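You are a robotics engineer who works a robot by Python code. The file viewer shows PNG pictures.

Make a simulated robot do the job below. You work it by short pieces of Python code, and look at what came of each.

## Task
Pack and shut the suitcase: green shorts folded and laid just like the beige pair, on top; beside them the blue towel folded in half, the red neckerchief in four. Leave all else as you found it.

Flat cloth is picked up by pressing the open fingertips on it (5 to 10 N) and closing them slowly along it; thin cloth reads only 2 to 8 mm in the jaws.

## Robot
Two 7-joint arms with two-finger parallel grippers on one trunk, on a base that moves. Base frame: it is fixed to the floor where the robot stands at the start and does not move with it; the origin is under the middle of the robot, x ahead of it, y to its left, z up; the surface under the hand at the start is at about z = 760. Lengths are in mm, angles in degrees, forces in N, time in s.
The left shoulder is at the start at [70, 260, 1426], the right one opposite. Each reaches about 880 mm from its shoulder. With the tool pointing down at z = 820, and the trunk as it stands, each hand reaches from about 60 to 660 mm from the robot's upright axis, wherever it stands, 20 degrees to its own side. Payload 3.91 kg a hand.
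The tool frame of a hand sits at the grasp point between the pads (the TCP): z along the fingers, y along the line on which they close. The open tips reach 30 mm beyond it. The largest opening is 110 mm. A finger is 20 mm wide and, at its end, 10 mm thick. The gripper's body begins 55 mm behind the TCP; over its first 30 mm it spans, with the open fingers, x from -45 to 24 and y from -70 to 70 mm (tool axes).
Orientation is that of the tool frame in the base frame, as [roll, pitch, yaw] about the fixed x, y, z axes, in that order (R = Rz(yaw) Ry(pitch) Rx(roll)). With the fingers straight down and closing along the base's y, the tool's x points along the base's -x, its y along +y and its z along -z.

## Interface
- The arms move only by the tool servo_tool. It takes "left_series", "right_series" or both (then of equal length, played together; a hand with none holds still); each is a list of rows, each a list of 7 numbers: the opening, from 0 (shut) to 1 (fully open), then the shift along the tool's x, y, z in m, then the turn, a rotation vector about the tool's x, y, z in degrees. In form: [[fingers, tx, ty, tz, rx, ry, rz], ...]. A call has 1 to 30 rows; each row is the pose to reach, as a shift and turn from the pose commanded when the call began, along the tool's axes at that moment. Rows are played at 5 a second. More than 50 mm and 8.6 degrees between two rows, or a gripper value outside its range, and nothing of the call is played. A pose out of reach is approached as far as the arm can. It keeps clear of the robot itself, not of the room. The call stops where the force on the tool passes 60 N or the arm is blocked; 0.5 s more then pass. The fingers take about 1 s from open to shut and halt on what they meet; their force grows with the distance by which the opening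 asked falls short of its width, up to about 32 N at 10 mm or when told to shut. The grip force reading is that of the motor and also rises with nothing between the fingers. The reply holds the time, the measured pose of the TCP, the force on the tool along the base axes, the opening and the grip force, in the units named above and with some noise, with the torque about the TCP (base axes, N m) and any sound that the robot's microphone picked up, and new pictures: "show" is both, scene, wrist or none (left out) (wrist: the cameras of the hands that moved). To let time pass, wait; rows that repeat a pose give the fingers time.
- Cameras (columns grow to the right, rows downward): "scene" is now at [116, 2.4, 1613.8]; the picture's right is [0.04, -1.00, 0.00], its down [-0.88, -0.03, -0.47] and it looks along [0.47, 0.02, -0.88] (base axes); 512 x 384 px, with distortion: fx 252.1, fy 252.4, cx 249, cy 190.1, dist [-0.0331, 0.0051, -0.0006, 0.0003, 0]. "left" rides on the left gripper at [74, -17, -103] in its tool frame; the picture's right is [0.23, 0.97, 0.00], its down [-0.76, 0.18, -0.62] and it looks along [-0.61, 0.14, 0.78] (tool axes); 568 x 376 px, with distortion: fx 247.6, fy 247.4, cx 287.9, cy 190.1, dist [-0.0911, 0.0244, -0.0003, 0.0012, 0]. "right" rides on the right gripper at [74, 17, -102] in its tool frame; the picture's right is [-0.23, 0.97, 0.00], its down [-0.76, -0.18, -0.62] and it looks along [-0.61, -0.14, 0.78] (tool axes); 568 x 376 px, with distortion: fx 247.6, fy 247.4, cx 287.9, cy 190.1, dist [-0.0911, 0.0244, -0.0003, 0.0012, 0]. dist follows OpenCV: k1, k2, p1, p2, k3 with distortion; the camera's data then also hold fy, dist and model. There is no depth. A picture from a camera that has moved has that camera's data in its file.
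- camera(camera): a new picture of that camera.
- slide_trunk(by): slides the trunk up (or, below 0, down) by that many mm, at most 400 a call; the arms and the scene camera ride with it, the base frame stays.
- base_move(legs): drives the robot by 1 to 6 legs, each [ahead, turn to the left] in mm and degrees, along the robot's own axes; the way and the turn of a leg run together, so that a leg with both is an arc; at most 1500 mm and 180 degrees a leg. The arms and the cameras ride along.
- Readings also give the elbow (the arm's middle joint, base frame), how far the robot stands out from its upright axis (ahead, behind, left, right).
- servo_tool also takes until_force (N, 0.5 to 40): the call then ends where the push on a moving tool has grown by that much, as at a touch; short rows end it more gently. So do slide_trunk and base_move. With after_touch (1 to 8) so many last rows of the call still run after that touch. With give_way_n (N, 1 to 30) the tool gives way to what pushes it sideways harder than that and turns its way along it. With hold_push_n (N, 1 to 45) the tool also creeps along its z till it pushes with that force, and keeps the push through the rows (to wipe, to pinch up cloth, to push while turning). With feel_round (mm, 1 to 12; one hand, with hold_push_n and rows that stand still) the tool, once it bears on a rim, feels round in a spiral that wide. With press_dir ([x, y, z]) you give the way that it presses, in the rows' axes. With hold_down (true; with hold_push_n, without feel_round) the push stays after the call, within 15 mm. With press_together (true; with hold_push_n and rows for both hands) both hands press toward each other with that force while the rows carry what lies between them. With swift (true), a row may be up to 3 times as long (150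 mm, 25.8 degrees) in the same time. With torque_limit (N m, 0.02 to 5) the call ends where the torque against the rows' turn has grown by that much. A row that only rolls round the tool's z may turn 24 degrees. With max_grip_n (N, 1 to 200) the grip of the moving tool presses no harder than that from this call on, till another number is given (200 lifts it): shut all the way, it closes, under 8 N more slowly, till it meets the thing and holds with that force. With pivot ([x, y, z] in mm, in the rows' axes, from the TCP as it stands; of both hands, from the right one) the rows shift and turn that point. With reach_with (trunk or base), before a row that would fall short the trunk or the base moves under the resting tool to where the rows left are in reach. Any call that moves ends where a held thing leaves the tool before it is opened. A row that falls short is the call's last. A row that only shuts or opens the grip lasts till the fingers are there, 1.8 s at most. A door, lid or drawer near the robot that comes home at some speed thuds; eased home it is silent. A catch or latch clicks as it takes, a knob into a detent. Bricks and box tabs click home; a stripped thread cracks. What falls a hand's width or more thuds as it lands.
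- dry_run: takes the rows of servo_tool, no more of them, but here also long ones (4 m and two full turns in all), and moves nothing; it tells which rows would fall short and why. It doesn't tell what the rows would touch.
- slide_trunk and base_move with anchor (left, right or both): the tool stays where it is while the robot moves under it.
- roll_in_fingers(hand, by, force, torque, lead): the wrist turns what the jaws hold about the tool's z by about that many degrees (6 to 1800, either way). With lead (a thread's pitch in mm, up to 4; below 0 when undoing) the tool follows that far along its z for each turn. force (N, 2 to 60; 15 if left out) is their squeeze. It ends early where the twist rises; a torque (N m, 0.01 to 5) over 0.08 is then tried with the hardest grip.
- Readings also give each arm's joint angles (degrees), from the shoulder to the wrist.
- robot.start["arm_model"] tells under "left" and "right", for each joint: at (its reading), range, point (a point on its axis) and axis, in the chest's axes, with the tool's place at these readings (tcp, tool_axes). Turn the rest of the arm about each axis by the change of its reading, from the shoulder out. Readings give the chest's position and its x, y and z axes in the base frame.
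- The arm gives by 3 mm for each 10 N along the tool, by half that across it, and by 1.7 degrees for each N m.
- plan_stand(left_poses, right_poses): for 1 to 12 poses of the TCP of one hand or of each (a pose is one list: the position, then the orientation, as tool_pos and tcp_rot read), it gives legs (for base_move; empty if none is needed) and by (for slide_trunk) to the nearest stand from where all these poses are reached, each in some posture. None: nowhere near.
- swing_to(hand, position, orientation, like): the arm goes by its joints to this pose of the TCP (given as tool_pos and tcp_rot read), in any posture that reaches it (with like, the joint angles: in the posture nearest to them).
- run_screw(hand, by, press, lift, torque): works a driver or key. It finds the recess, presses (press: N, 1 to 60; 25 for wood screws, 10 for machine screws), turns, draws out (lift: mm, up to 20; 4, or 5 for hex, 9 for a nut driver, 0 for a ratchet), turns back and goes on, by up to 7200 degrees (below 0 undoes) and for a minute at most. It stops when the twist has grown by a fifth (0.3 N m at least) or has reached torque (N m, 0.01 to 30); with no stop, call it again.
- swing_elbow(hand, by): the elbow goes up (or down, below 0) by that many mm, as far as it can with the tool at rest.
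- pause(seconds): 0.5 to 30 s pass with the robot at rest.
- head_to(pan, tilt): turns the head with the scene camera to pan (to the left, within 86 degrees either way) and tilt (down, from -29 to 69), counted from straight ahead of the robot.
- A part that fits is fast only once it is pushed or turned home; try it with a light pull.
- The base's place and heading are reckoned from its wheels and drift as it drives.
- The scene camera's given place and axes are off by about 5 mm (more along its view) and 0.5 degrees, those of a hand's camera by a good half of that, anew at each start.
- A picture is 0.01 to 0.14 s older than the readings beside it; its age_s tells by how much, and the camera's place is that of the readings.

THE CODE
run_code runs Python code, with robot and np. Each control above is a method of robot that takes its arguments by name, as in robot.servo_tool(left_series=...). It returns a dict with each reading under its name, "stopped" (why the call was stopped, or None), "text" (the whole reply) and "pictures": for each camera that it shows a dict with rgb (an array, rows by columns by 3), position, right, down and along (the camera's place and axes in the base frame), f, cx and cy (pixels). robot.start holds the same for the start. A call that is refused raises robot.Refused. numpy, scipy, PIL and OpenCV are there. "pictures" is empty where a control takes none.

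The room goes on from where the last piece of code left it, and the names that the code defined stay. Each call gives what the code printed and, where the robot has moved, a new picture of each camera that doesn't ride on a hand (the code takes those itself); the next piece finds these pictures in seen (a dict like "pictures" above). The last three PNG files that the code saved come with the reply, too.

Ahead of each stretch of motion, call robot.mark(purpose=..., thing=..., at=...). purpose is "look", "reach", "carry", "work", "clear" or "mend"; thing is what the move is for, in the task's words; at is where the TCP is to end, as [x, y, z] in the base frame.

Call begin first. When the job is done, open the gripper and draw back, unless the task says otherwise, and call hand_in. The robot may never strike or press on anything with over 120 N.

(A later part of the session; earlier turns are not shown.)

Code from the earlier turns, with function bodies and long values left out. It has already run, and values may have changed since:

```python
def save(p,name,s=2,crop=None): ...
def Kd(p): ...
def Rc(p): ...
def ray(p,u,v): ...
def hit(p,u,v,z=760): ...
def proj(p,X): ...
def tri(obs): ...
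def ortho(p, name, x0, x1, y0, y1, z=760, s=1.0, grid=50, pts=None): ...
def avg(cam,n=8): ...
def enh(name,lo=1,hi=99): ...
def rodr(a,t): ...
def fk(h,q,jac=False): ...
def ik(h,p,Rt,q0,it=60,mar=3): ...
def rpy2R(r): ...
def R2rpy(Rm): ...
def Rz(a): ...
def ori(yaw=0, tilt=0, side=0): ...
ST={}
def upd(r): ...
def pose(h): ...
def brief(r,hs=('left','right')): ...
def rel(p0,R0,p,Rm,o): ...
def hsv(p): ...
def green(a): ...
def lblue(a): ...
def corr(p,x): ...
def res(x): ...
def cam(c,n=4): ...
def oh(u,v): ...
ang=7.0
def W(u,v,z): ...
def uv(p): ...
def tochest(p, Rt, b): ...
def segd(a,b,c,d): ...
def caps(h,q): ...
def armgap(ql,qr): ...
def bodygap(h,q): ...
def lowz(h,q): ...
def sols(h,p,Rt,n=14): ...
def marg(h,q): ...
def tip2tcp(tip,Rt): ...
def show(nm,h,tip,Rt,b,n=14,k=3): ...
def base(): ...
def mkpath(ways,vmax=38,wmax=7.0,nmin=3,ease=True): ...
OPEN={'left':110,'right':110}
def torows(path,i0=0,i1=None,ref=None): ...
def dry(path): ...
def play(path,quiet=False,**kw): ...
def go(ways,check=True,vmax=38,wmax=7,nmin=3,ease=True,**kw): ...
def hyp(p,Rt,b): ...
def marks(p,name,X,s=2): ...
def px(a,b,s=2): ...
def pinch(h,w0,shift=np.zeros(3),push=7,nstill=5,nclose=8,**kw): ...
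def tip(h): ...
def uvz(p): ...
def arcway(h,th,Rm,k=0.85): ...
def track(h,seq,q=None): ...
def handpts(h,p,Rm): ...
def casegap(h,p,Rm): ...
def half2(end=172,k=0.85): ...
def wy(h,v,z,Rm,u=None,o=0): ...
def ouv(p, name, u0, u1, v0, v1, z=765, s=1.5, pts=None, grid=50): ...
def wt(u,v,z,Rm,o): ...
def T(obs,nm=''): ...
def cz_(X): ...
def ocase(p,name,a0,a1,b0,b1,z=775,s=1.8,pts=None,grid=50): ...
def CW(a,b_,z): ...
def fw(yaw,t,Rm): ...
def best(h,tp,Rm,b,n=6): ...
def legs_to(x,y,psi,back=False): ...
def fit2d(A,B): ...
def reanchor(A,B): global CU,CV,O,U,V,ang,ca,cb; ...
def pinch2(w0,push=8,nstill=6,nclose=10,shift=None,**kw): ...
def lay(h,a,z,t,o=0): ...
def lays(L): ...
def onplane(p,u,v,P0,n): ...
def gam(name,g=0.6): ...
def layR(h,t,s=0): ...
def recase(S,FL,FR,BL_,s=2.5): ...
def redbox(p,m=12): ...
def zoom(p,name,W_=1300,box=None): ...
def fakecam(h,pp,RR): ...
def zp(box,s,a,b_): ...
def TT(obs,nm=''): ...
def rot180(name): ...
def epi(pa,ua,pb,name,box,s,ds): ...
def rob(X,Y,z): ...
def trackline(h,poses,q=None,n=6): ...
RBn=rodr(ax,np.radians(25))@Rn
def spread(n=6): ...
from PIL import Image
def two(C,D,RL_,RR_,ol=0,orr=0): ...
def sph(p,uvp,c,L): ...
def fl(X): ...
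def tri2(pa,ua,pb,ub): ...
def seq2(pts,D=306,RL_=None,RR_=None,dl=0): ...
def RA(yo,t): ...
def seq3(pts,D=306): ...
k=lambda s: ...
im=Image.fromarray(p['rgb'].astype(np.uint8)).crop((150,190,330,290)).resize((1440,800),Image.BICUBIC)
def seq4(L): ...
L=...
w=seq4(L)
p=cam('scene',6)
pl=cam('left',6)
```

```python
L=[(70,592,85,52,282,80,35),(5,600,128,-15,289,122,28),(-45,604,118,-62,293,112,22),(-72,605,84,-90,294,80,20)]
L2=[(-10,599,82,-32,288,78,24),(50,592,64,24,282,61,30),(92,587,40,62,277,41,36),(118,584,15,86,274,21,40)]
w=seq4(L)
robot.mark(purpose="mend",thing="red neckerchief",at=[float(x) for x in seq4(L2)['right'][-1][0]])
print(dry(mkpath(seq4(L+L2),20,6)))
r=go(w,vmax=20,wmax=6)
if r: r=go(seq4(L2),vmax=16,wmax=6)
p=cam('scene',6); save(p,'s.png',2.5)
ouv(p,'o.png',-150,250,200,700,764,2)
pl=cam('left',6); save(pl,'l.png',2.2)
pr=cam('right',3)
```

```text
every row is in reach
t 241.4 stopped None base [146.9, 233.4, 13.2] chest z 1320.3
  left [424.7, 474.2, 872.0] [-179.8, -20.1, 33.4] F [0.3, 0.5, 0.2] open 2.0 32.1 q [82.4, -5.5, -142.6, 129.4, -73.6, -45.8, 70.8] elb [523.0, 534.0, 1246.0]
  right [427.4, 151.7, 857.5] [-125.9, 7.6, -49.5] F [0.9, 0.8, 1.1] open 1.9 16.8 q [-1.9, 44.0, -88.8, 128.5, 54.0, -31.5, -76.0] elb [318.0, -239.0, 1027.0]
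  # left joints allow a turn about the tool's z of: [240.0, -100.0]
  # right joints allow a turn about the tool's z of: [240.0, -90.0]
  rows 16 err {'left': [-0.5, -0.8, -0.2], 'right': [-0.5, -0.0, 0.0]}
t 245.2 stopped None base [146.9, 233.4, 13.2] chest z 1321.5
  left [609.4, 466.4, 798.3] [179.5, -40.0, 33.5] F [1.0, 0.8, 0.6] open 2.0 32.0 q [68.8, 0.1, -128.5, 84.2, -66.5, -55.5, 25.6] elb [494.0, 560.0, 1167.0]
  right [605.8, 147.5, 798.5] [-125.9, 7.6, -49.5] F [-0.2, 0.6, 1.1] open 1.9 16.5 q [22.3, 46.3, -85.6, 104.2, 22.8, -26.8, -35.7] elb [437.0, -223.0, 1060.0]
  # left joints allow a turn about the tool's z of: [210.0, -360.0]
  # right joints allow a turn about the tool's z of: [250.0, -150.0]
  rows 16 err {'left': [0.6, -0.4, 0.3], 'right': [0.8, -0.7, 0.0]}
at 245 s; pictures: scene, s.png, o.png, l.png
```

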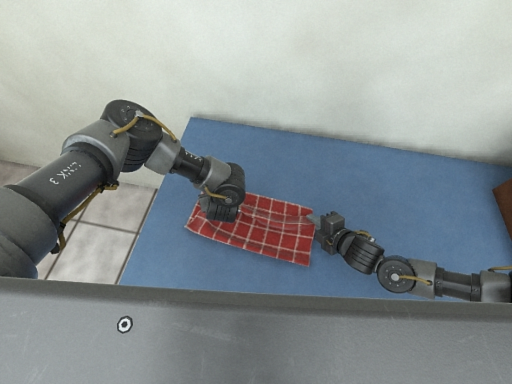

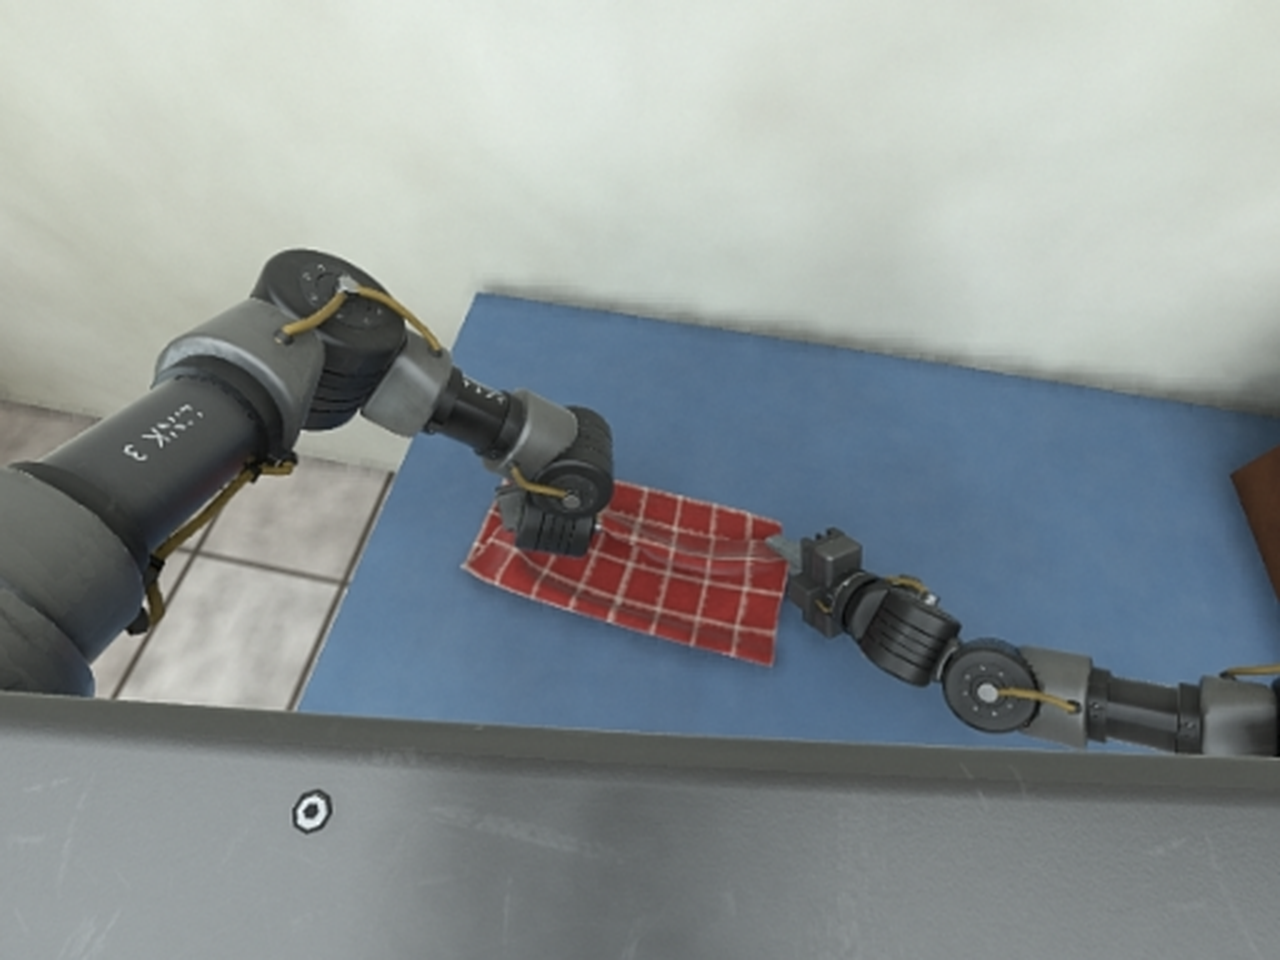

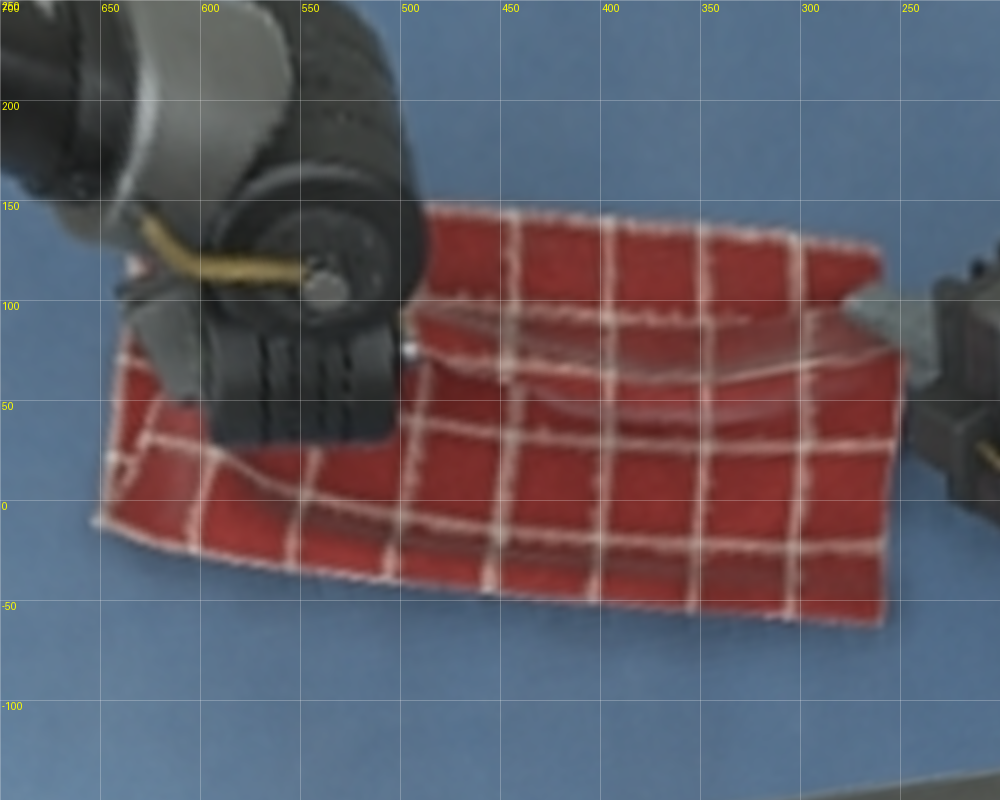

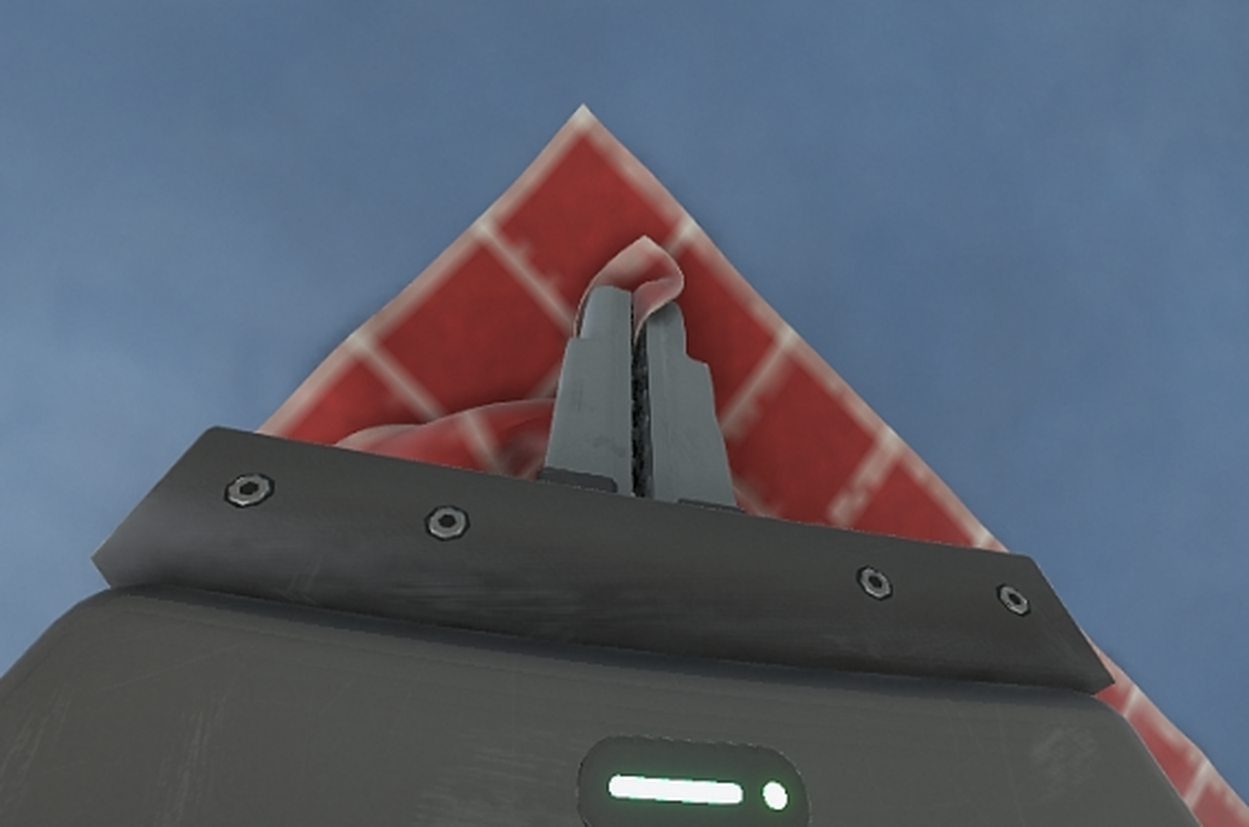

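```python
R_=RA(30,40)
w={'left':[wt(121,584,772.5,R_,0),wt(123,585,772,R_,12),wt(140,599,772,R_,38),wt(160,618,776,R_,44),wt(165,630,850,R_,50)],
   'right':[wt(93,274,780,RBn,0),wt(95,274,781,RBn,12),wt(108,250,782,RBn,14),wt(118,220,784,RBn,16),wt(110,195,850,RBn,30)]}
robot.mark(purpose="clear",thing="red neckerchief",at=[float(x) for x in w['right'][-1][0]])
w1={h:w[h][:2] for h in w}; w2={h:w[h][2:] for h in w}
print(dry(mkpath(w,14,6)))
r=go(w1,vmax=3,nmin=2,ease=False)
r=go(w2,vmax=12)
print(OPEN)
p=cam('scene',6); save(p,'s.png',2.5)
ouv(p,'o.png',-150,250,200,700,764,2)
pl=cam('left',6); save(pl,'l.png',2.2)
pr=cam('right',3)
```

```text
every row is in reach
t 246.3 stopped None base [146.9, 233.4, 13.2] chest z 1320.9
  left [613.0, 468.2, 794.6] [-179.5, -39.7, 32.8] F [1.0, 0.6, 0.4] open 12.1 0.1 q [67.3, 1.6, -125.3, 82.7, -66.0, -56.5, 20.9] elb [489.0, 568.0, 1158.0]
  right [613.5, 149.5, 798.0] [-125.9, 7.6, -50.0] F [0.5, 0.6, 0.9] open 11.9 0.1 q [23.0, 45.8, -85.2, 103.5, 22.0, -27.1, -34.9] elb [440.0, -220.0, 1059.0]
  # left joints allow a turn about the tool's z of: [210.0, -350.0]
  # right joints allow a turn about the tool's z of: [250.0, -150.0]
  rows 3 err {'left': [-0.7, -0.0, -0.4], 'right': [-0.4, 0.5, -0.5]}
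t 249.7 stopped None base [146.9, 233.4, 13.2] chest z 1320.6
  left [651.4, 517.3, 873.1] [179.7, -40.3, 33.4] F [1.0, 0.7, 0.2] open 49.8 0.0 q [76.0, 10.6, -118.6, 91.6, -70.2, -53.9, 17.1] elb [494.0, 628.0, 1215.0]
  right [636.8, 71.6, 867.9] [-126.4, 7.8, -49.7] F [0.7, 0.6, 0.9] open 30.9 0.1 q [27.8, 61.5, -83.3, 114.2, 13.8, -24.6, -26.7] elb [442.0, -290.1, 1139.0]
  # left joints allow a turn about the tool's z of: [200.0, -360.0]
  # right joints allow a turn about the tool's z of: [200.0, -150.0]
  rows 14 err {'left': [0.1, 0.3, 0.1], 'right': [0.6, -0.2, 0.4]}
{'left': np.float64(50.0), 'right': np.float64(30.0)}
at 250 s; pictures: scene, s.png, o.png, l.png
```

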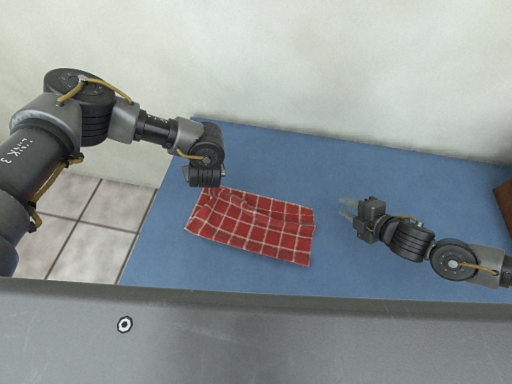

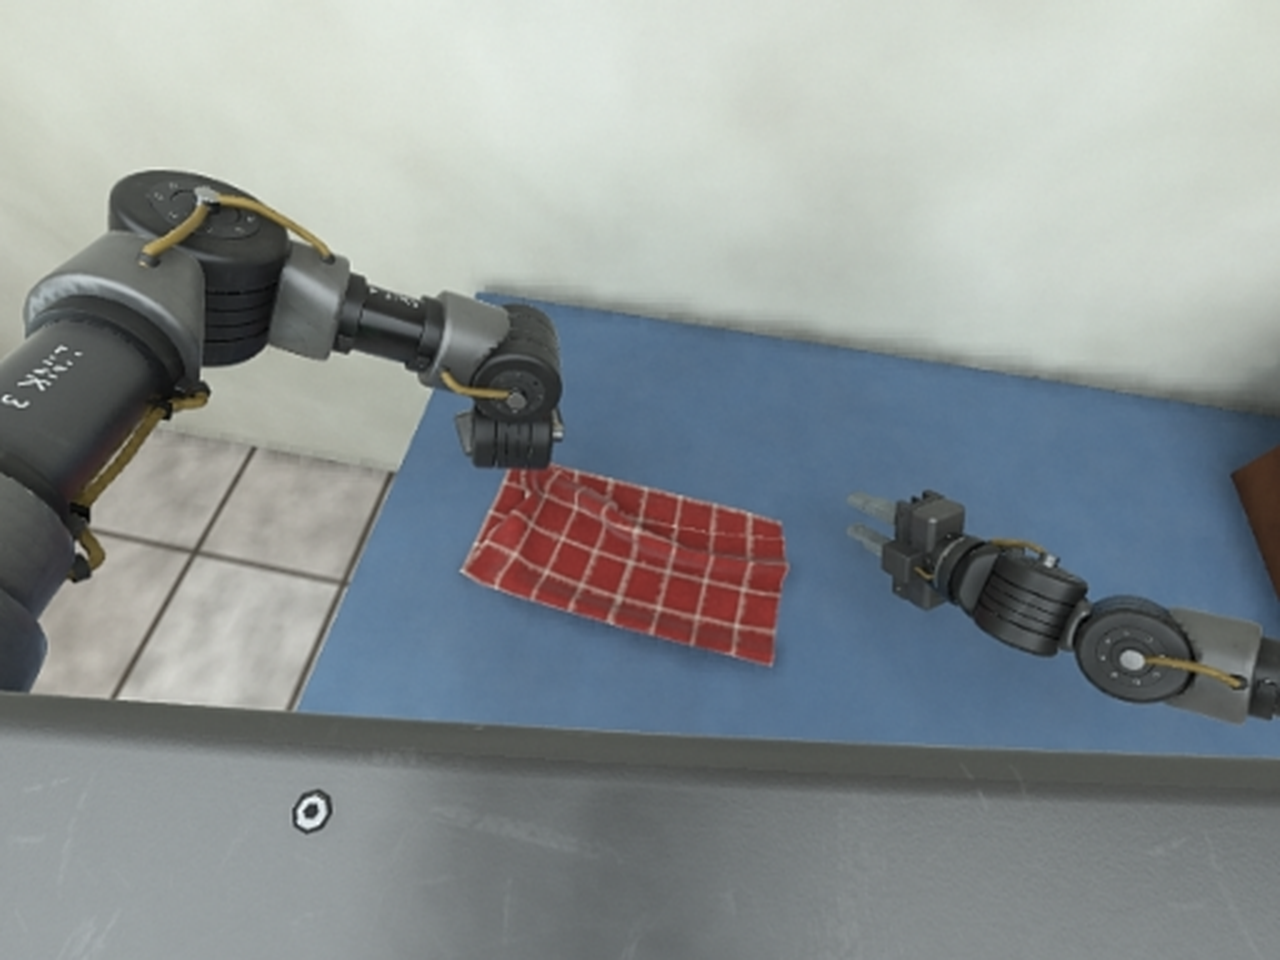

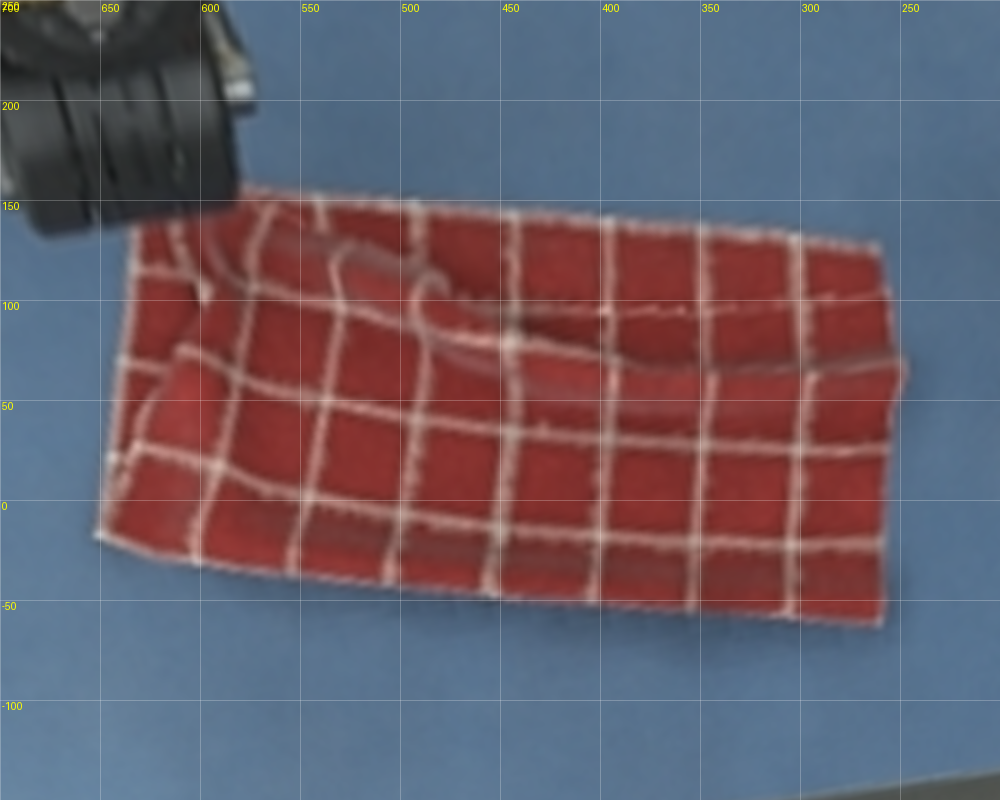

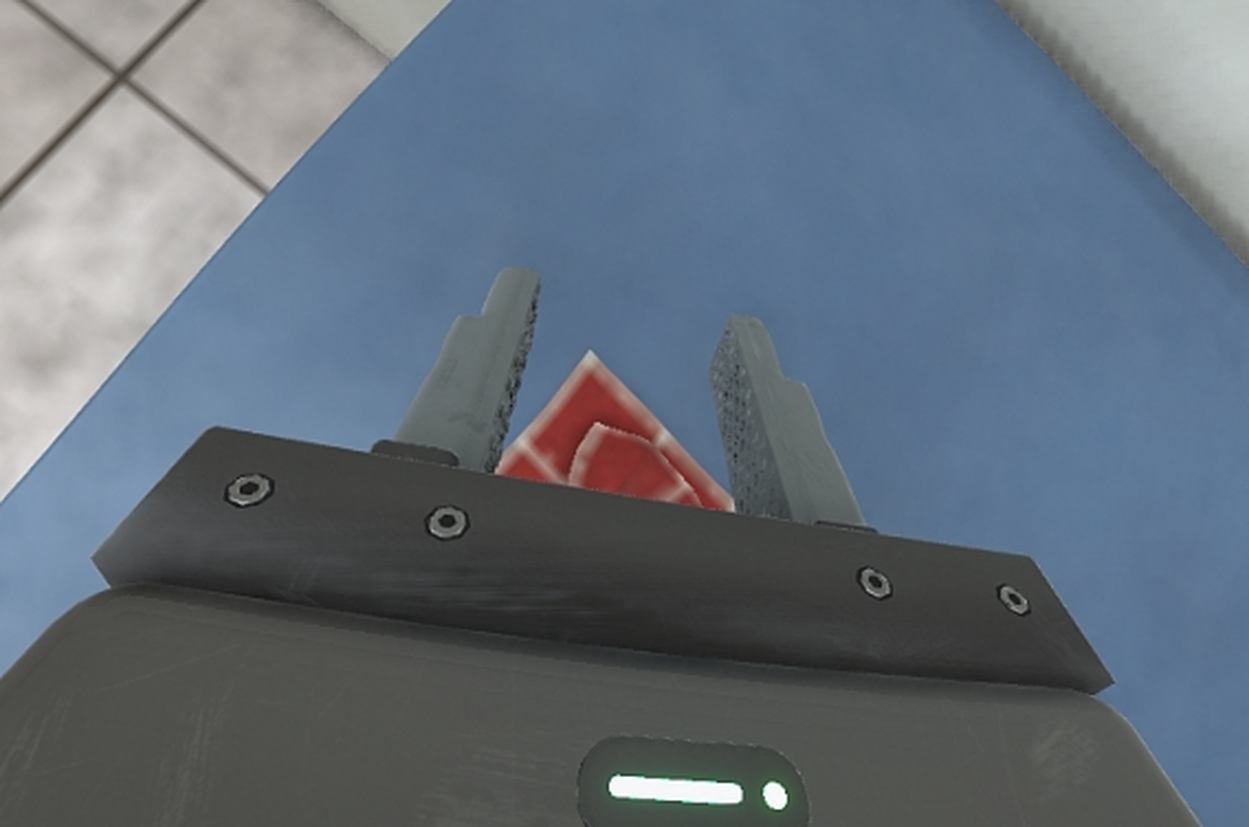

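```python
pr=cam('right',8); save(pr,'r.png',2.2)
print(uvz(np.array(pr['position'])))
ouv(pr,'o.png',-150,250,200,700,764,2)
ouv(pl,'o2.png',50,250,500,700,764,4)
```

```text
[ 62.2  60.8 902.8]
at 250 s; pictures: r.png, o.png, o2.png
```

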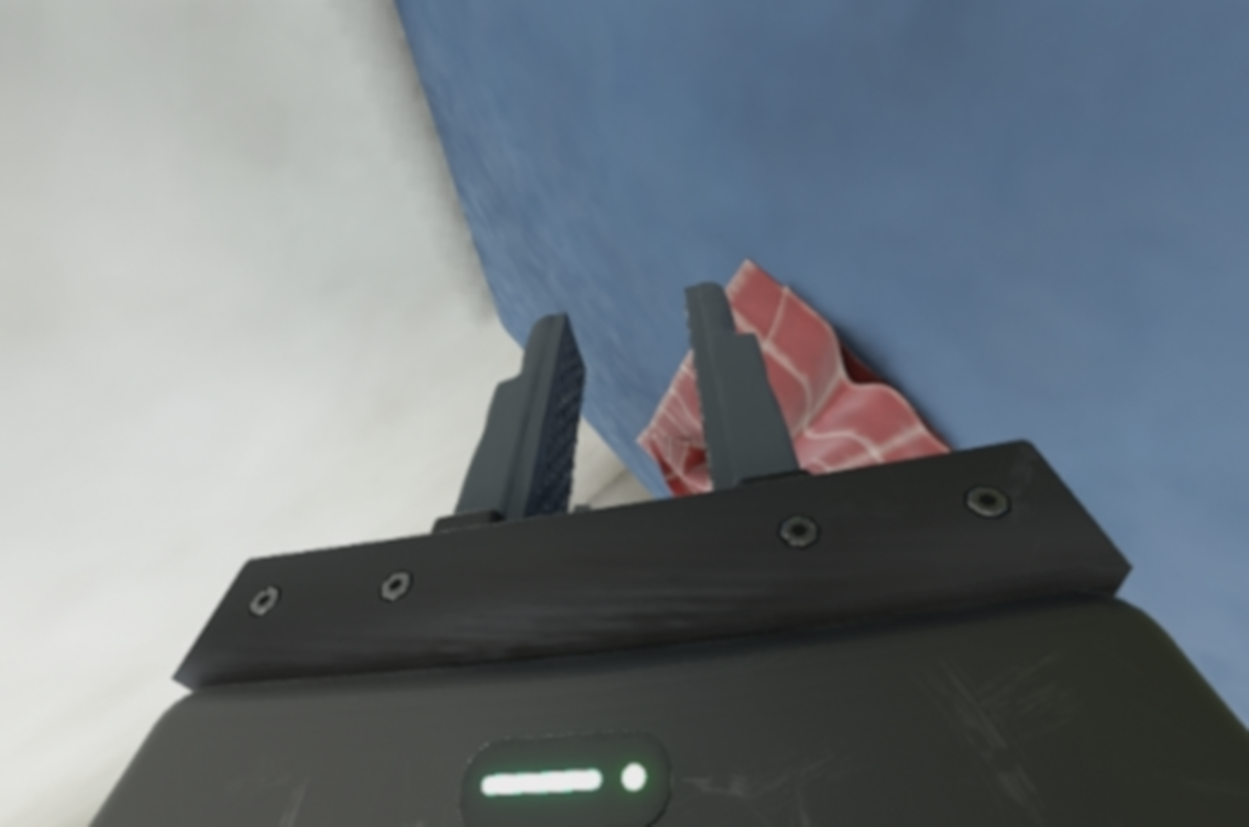

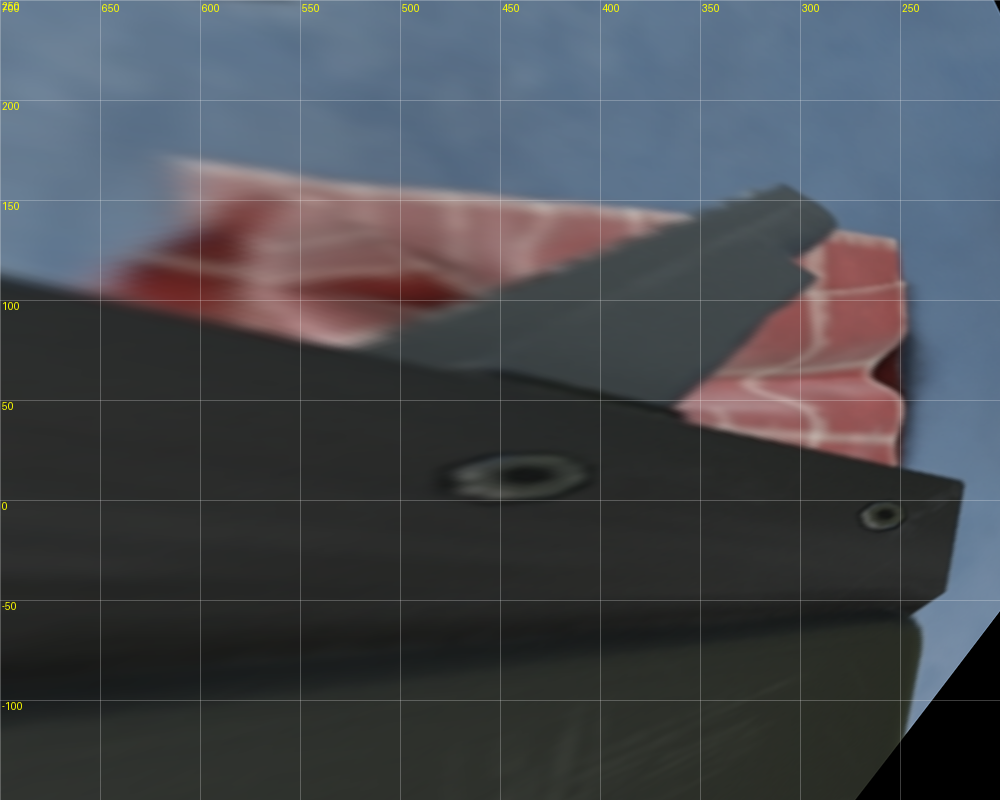

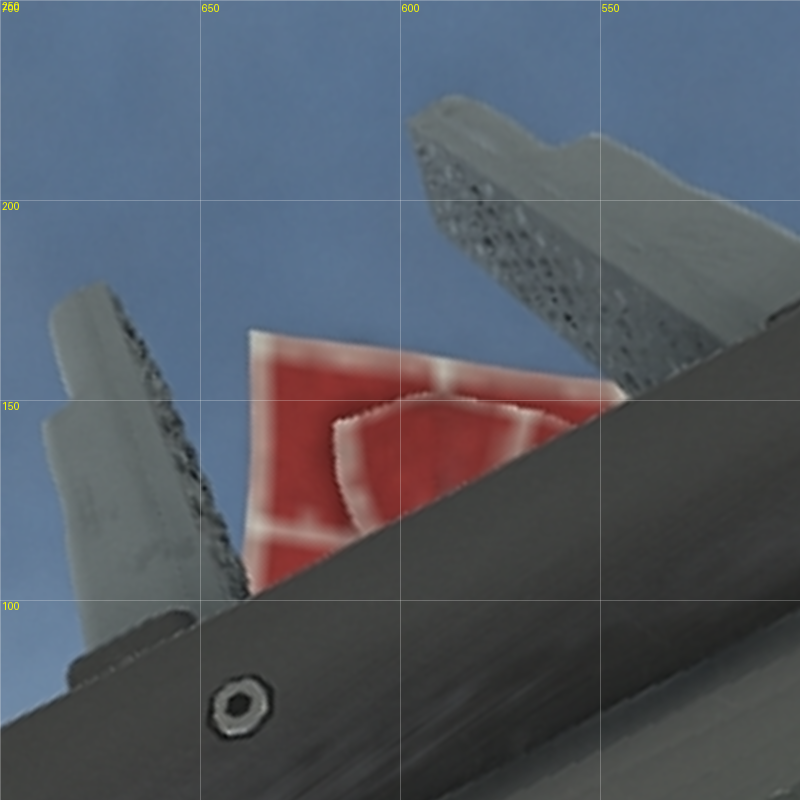

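```python
ya=ang-3.5
RLs=ori(ya+180,0); RRs=ori(ya,0)
wa={'left':[wt(60,525,830,RLs,95),wt(30,510,790,RLs,100),wt(34,511,765.5,RLs,100)],
    'right':[wt(20,310,840,RRs,95),wt(8,338,790,RRs,100),wt(12,338,765.5,RRs,100)]}
ws={'left':[wt(100,536,765,RLs,105),wt(175,568,765,RLs,110),wt(195,572,800,RLs,100)],
    'right':[wt(80,335,765,RRs,100),wt(150,332,765,RRs,100),wt(170,325,800,RRs,90)]}
wall={h:wa[h]+ws[h] for h in wa}
print(dry(mkpath(wall,30,7.5)))
RLp=ori(ya+180,10); RRp=ori(ya,10)
wp={'left':[wt(150,500,830,RLp,50),wt(105,446,778,RLp,50)],'right':[wt(20,330,840,RRp,50),wt(-9,453,778,RRp,50)]}
print(dry(mkpath({h:wall[h]+wp[h] for h in wa},38,8)))
```

```text
right hand would fall short: row 16, 17, 18, 19, 20, 21, 22, 23 (row 16: joint 5, 7 at its end (1 is at the shoulder); short by 11.0 mm and 6.0 degrees; another posture of the arm reaches the last pose; with reach_with the robot looks for a place from which the rows are in reach)
right hand would fall short: row 13, 14, 15, 16, 17, 25, 26, 27, 28, 29, 30 (row 13: joint 5, 7 at its end (1 is at the shoulder); short by 4.0 mm and 2.0 degrees; another posture of the arm reaches the last pose; with reach_with the robot looks for a place from which the rows are in reach)
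at 250 s; pictures: scene
```

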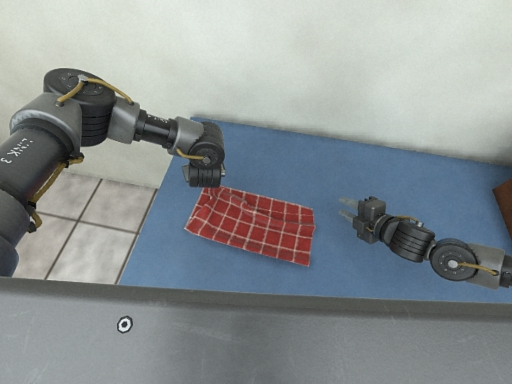

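```python
am=robot.start['arm_model']
print([j['range'] for j in am['right']['joints']] if 'joints' in am['right'] else am['right'].keys())
print(ST['left_joint angles'],ST['right_joint angles'])
for h in ('left','right'):
    for nm,u_,v_,R_ in (('far',105,446,RLp),('near',-9,453,RRp)):
        tcp=tip2tcp(W(u_,v_,762),R_)
        print(h,nm)
        s=sols(h,tcp,R_)
        print(s if not isinstance(s,list) else '\n'.join(str(x) for x in s))
```

```text
dict_keys(['at', 'range', 'point', 'axis', 'slides', 'tcp', 'tool_axes'])
[76.0, 10.6, -118.6, 91.6, -70.2, -53.9, 17.1] [27.8, 61.5, -83.3, 114.2, 13.8, -24.6, -26.7]
left far

left near

right far

right near
at 250 s; pictures: none, as the robot has not moved
```

```python
print(am['right']['range'],am['left']['range'])
import dis
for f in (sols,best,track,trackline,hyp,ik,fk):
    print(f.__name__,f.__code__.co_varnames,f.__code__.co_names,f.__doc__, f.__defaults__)
print(best('right',W(-9,453,762),RRp,base()))
print(best('left',W(105,446,762),RLp,base()))
```

```text
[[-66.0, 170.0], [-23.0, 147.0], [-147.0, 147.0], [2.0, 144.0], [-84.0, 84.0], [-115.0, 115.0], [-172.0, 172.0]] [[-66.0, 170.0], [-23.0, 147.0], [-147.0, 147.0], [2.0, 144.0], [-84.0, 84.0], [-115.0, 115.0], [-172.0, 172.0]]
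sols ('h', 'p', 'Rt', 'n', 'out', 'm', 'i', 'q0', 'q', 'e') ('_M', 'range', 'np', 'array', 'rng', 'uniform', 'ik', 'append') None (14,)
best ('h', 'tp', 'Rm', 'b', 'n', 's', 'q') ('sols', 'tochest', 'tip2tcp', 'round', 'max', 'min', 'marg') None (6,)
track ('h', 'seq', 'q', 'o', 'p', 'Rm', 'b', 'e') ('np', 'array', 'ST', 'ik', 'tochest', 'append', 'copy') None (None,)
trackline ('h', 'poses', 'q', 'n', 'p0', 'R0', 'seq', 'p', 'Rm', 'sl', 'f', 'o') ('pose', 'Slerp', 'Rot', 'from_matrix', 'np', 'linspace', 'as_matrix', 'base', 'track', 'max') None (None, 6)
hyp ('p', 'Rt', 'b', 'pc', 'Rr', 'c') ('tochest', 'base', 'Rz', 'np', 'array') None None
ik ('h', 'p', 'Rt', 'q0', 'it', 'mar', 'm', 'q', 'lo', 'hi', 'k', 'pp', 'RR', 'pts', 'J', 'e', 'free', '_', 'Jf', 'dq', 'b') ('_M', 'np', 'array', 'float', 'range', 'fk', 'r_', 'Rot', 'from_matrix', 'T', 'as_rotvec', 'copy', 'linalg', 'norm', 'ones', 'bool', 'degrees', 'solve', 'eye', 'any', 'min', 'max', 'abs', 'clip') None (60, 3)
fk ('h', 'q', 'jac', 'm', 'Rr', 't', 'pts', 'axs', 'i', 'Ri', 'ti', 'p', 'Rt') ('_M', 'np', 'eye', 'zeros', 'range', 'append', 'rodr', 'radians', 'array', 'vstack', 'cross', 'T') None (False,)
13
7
at 250 s; pictures: none, as the robot has not moved
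```

```python
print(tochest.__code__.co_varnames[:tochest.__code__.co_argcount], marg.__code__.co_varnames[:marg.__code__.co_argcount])
def show(h,tp,R_,bb=None,n=40):
    bb=base() if bb is None else bb
    s=sols(h,*tochest(tip2tcp(tp,R_),R_,bb),n)
    s=sorted(s,key=lambda q:q[2])
    for q in s[::max(1,len(s)//7)]: print('   ',np.round(q))
for h in ('left','right'):
    for nm,u_,v_,R_ in (('far',105,446,RLp),('near',-9,453,RRp)):
        print(h,nm); show(h,W(u_,v_,762),R_)
```

```text
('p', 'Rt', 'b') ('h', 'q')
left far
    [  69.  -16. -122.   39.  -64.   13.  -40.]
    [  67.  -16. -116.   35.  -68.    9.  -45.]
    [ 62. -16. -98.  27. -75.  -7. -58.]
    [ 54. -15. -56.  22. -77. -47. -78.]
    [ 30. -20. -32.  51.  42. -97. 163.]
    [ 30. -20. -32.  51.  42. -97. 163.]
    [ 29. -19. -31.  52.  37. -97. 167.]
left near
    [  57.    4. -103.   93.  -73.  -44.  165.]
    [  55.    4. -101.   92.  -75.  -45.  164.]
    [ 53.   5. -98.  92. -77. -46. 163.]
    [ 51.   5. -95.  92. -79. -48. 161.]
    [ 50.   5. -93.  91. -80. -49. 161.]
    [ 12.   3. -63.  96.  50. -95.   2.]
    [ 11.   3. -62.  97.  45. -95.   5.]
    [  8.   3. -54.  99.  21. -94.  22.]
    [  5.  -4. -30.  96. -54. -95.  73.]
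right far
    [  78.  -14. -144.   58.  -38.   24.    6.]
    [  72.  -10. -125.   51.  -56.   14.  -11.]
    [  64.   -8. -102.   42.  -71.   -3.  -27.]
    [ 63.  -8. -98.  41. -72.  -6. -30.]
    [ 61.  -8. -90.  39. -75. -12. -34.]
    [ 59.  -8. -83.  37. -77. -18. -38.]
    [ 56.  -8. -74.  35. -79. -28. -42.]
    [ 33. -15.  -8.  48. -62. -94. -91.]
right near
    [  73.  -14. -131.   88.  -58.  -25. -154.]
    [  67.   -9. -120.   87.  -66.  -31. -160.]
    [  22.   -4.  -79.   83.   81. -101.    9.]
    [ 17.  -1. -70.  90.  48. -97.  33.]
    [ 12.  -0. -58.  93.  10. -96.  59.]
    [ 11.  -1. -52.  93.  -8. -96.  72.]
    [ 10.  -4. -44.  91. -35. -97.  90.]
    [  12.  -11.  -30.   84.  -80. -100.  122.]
at 250 s; pictures: none, as the robot has not moved
```

```python
RLs=ori(ya+180,0); RRs=ori(ya+180,-15)
def mk(far):
    near='right' if far=='left' else 'left'
    Rf=ori(ya+180,3); Rn=ori(ya+180,-27)
    Rs={far:ori(ya+180,0),near:ori(ya+180,-20)}
    dz={far:0,near:10*np.sin(np.radians(20))}
    RLs,RRs=Rs['left'],Rs['right']; a,c=dz['left'],dz['right']
    wa={'left':[wt(60,525,830,RLs,95),wt(30,510,790,RLs,100),wt(34,511,765.5+a,RLs,100)],
        'right':[wt(40,300,840,RRs,95),wt(8,338,790,RRs,100),wt(12,338,765.5+c,RRs,100)]}
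    ws={'left':[wt(100,536,765+a,RLs,105),wt(175,568,765+a,RLs,110),wt(195,572,800,RLs,100)],
        'right':[wt(80,335,765+c,RRs,100),wt(150,332,765+c,RRs,100),wt(170,325,800,RRs,90)]}
    sd={'left':560,'right':340}
    wp={far:[wt(150,sd[far],830,Rf,50),wt(105,446,810,Rf,50),wt(105,446,775,Rf,50)],near:[wt(20,sd[near],840,Rn,50),wt(-9,453,815,Rn,50),wt(-9,453,780,Rn,50)]}
    return wa,ws,wp,Rf,Rn
for far in ('left','right'):
    wa,ws,wp,Rf,Rn=mk(far)
    near='right' if far=='left' else 'left'
    print(far,'far:',dry(mkpath({h:wa[h]+ws[h]+wp[h] for h in wa},45,8)))
    print('  far');show(far,W(105,446,762),Rf)
    print('  near');show(near,W(-9,453,762),Rn)
```

```text
left far: every row is in reach
  far
    [  79.  -16. -144.   62.  -40.   14.  -13.]
    [  75.  -13. -131.   58.  -51.    8.  -23.]
    [  70.  -10. -118.   54.  -61.   -1.  -33.]
    [  67.   -9. -110.   53.  -65.   -6.  -38.]
    [ 57.  -7. -83.  46. -76. -28. -53.]
    [ 25. -17. -36.  61.  41. -95. 166.]
    [ 27. -20. -35.  56.  58. -92. 150.]
    [ 27. -20. -35.  56.  58. -92. 150.]
  near
    [  65.  -20. -131.   87.  -75.  -44.   41.]
    [  30.    2. -102.   90.   58.  -95. -126.]
    [ 26.   6. -82.  95. -13. -94. -75.]
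    [ 24.   4. -74.  93. -40. -94. -56.]
    [ 23.  -2. -65.  87. -77. -96. -28.]
    [ -4. -20. -50.  86.  81. -50. 156.]
    [ -4. -20. -50.  86.  81. -50. 156.]
    [ -4. -20. -50.  86.  81. -50. 156.]
    [ -4. -20. -50.  86.  81. -50. 156.]
right far: every row is in reach
  far
    [  80.  -14. -144.   65.  -38.   13.   10.]
    [  67.   -6. -110.   57.  -64.   -7.  -14.]
    [  65.   -5. -104.   55.  -67.  -11.  -18.]
    [ 61.  -4. -94.  53. -72. -19. -24.]
    [ 57.  -4. -82.  50. -76. -28. -30.]
    [ 27. -20. -33.  56.  66. -92. 163.]
    [ 27. -20. -33.  56.  66. -92. 163.]
  near
    [  73.  -16. -144.  101.  -53.  -50.   19.]
    [  54.    4. -111.   99.  -68.  -66.   -9.]
    [  20.   15.  -84.  103.   34.  -81. -140.]
    [  23.   17.  -82.  104.    4.  -82. -112.]
    [ 24.  17. -81. 104. -10. -82. -99.]
    [  6.   4. -69.  99.  68. -72. 169.]
    [-13. -18. -36. 100.  60. -56. 135.]
    [-14. -20. -33. 101.  58. -54. 132.]
at 250 s; pictures: scene
```

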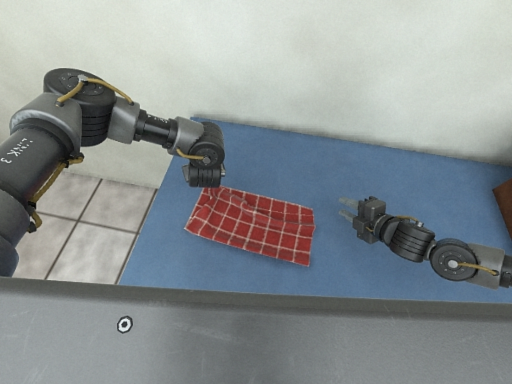

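```python
wa,ws,wp,Rf,Rn=mk('right')
robot.mark(purpose="reach",thing="red neckerchief",at=[float(x) for x in wa['right'][-1][0]])
r=go(wa,vmax=28,wmax=7.5)
robot.mark(purpose="work",thing="red neckerchief",at=[float(x) for x in ws['right'][-1][0]])
r=go(ws,vmax=12,wmax=7.5)
p=cam('scene',6); save(p,'s.png',2.5)
ouv(p,'o.png',-150,250,200,700,764,2)
pr=cam('right',6); pl=cam('left',6); save(pr,'r.png',2)
```

```text
t 253.7 stopped None base [146.9, 233.4, 13.2] chest z 1320.1
  left [537.7, 396.3, 797.9] [179.9, -19.6, 2.1] F [0.3, 0.2, 0.5] open 100.8 0.0 q [69.6, 7.3, -122.9, 99.3, -52.5, -44.7, -13.6] elb [486.0, 605.0, 1172.0]
  right [541.8, 222.5, 795.0] [180.0, -0.3, 1.9] F [-0.2, 0.4, 0.3] open 100.6 0.1 q [65.5, 13.2, -111.5, 96.9, -65.5, -27.1, 3.8] elb [613.0, 17.0, 1154.0]
  # left joints allow a turn about the tool's z of: [170.0, -360.0]
  # right joints allow a turn about the tool's z of: [170.0, -190.0]
  rows 17 err {'left': [-0.1, -0.2, 0.8], 'right': [-0.5, -0.0, -0.5]}
t 258.1 stopped None base [146.9, 233.4, 13.2] chest z 1320.3
  left [692.6, 471.6, 828.7] [-179.9, -20.2, 1.6] F [0.2, 0.4, 0.0] open 99.8 0.1 q [77.2, 10.2, -121.8, 75.9, -42.3, -21.2, -36.6] elb [497.0, 627.0, 1221.0]
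  right [701.3, 224.5, 830.3] [180.0, 0.2, 2.0] F [0.0, 0.3, 0.1] open 90.1 0.0 q [73.3, 12.3, -108.6, 70.0, -63.8, -7.8, -20.2] elb [631.0, 28.0, 1203.0]
  # left joints allow a turn about the tool's z of: [150.0, -360.0]
  # right joints allow a turn about the tool's z of: [210.0, -170.0]
  rows 20 err {'left': [0.1, -0.6, 0.5], 'right': [0.5, 0.2, 0.3]}
at 258 s; pictures: scene, s.png, o.png, r.png
```

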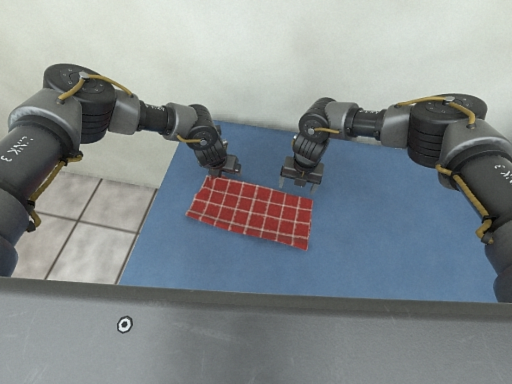

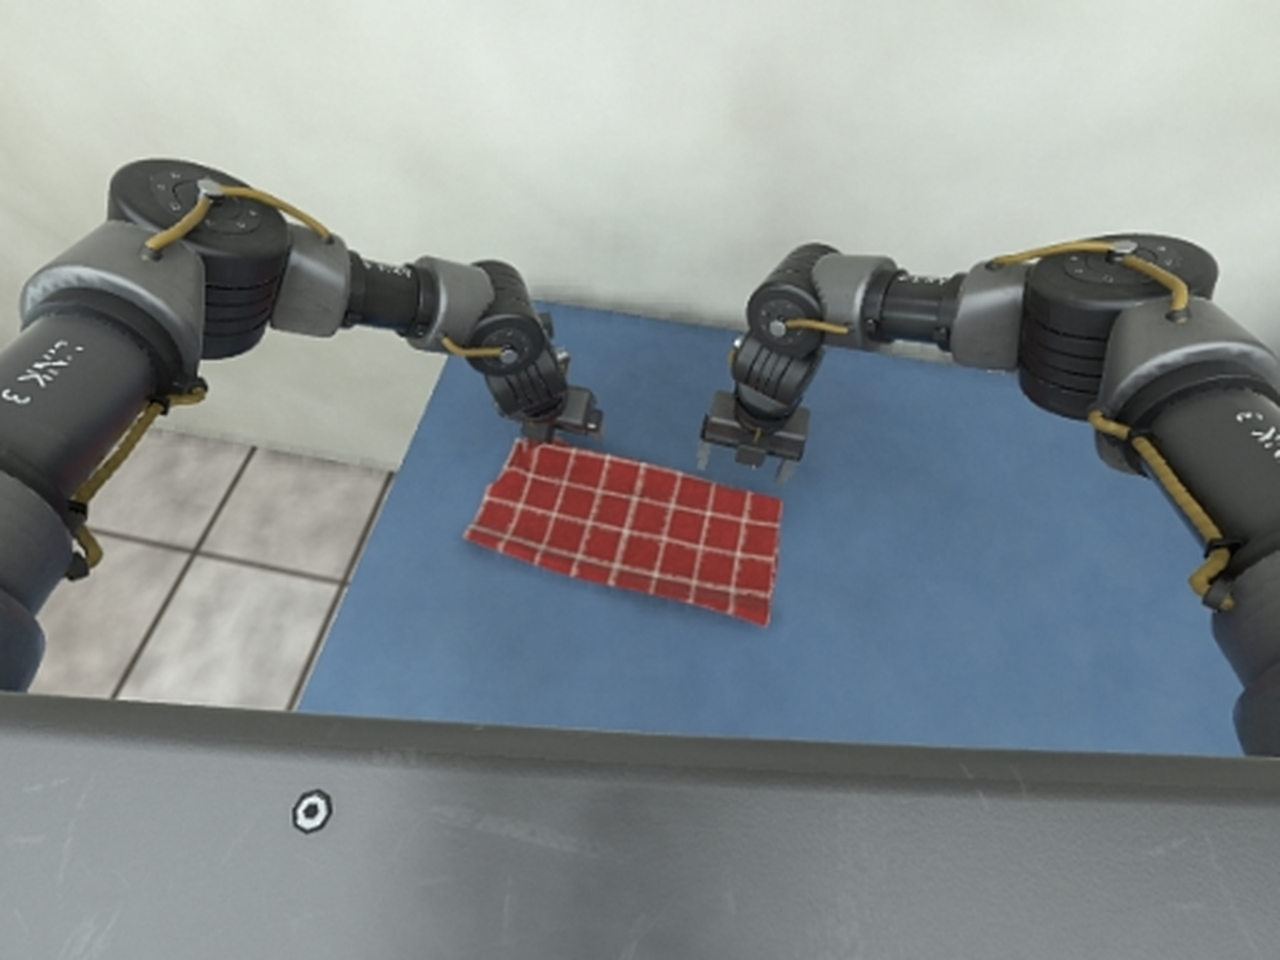

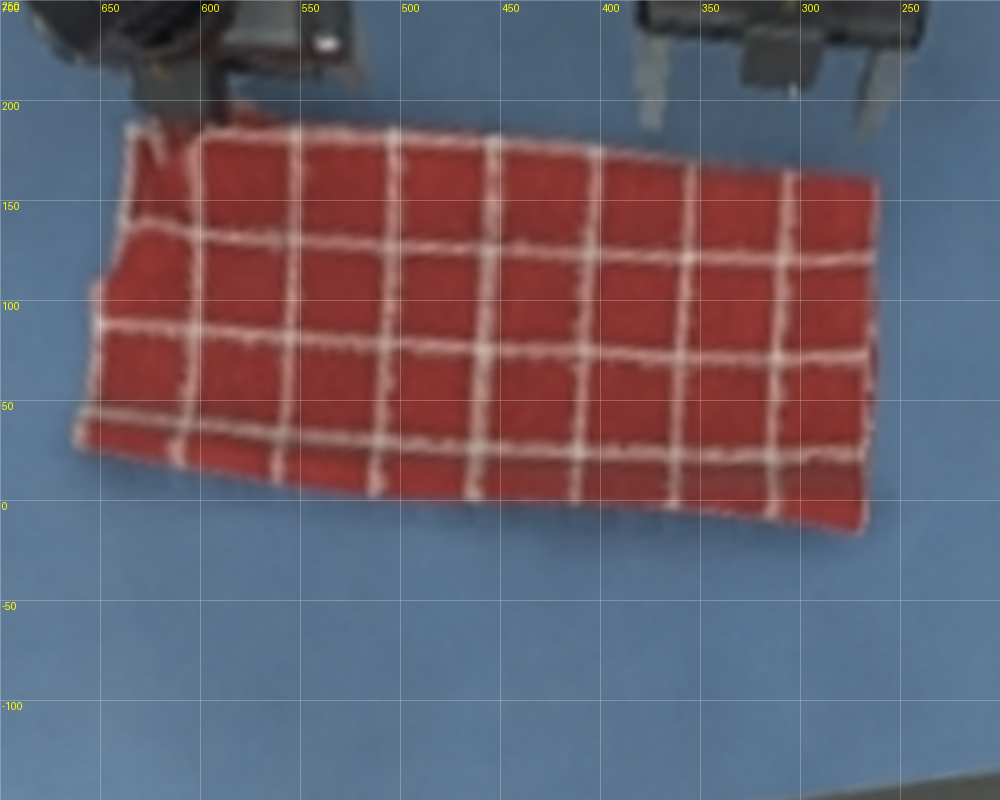

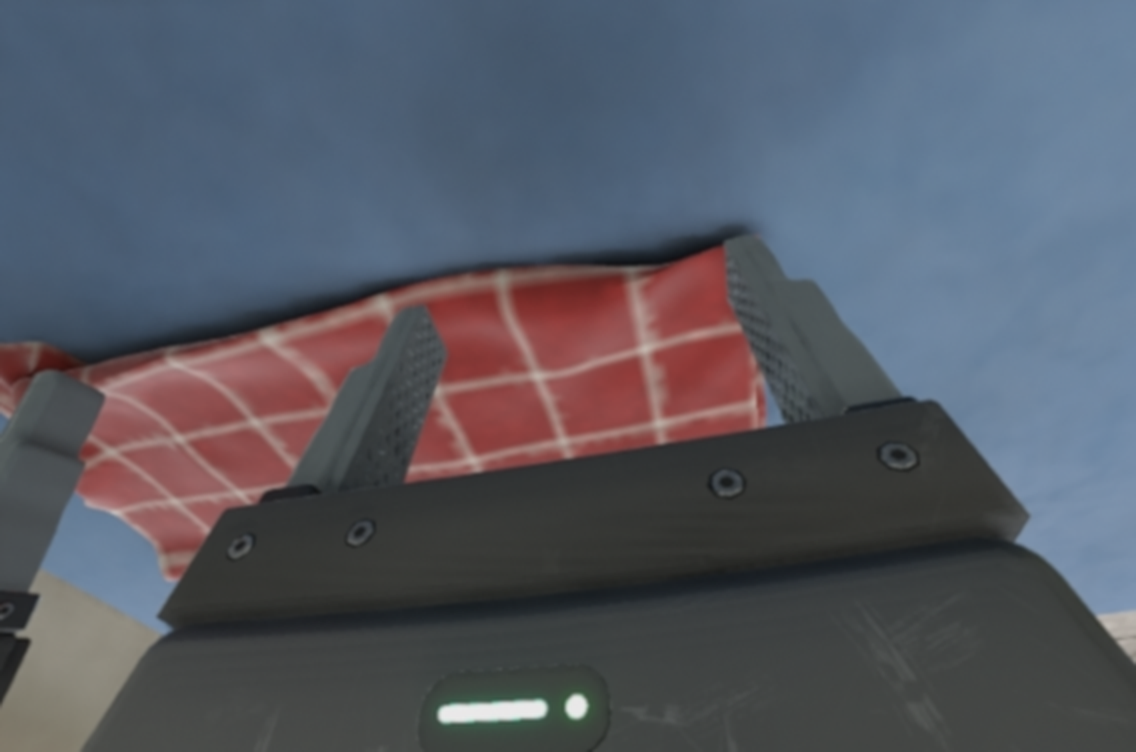

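```python
save(pl,'l.png',2.2)
ouv(pr,'o.png',-50,300,200,700,764,2.4)
im=Image.fromarray(p['rgb'].astype(np.uint8)).crop((175,160,325,260)).resize((1500,1000),Image.BICUBIC); im.save('z.png')
print(uvz(np.array(pr['position'])),uvz(np.array(pl['position'])))
```

```text
[244.5 303.1 931.4] [217.6 584.8 948.5]
at 258 s; pictures: l.png, o.png, z.png
```

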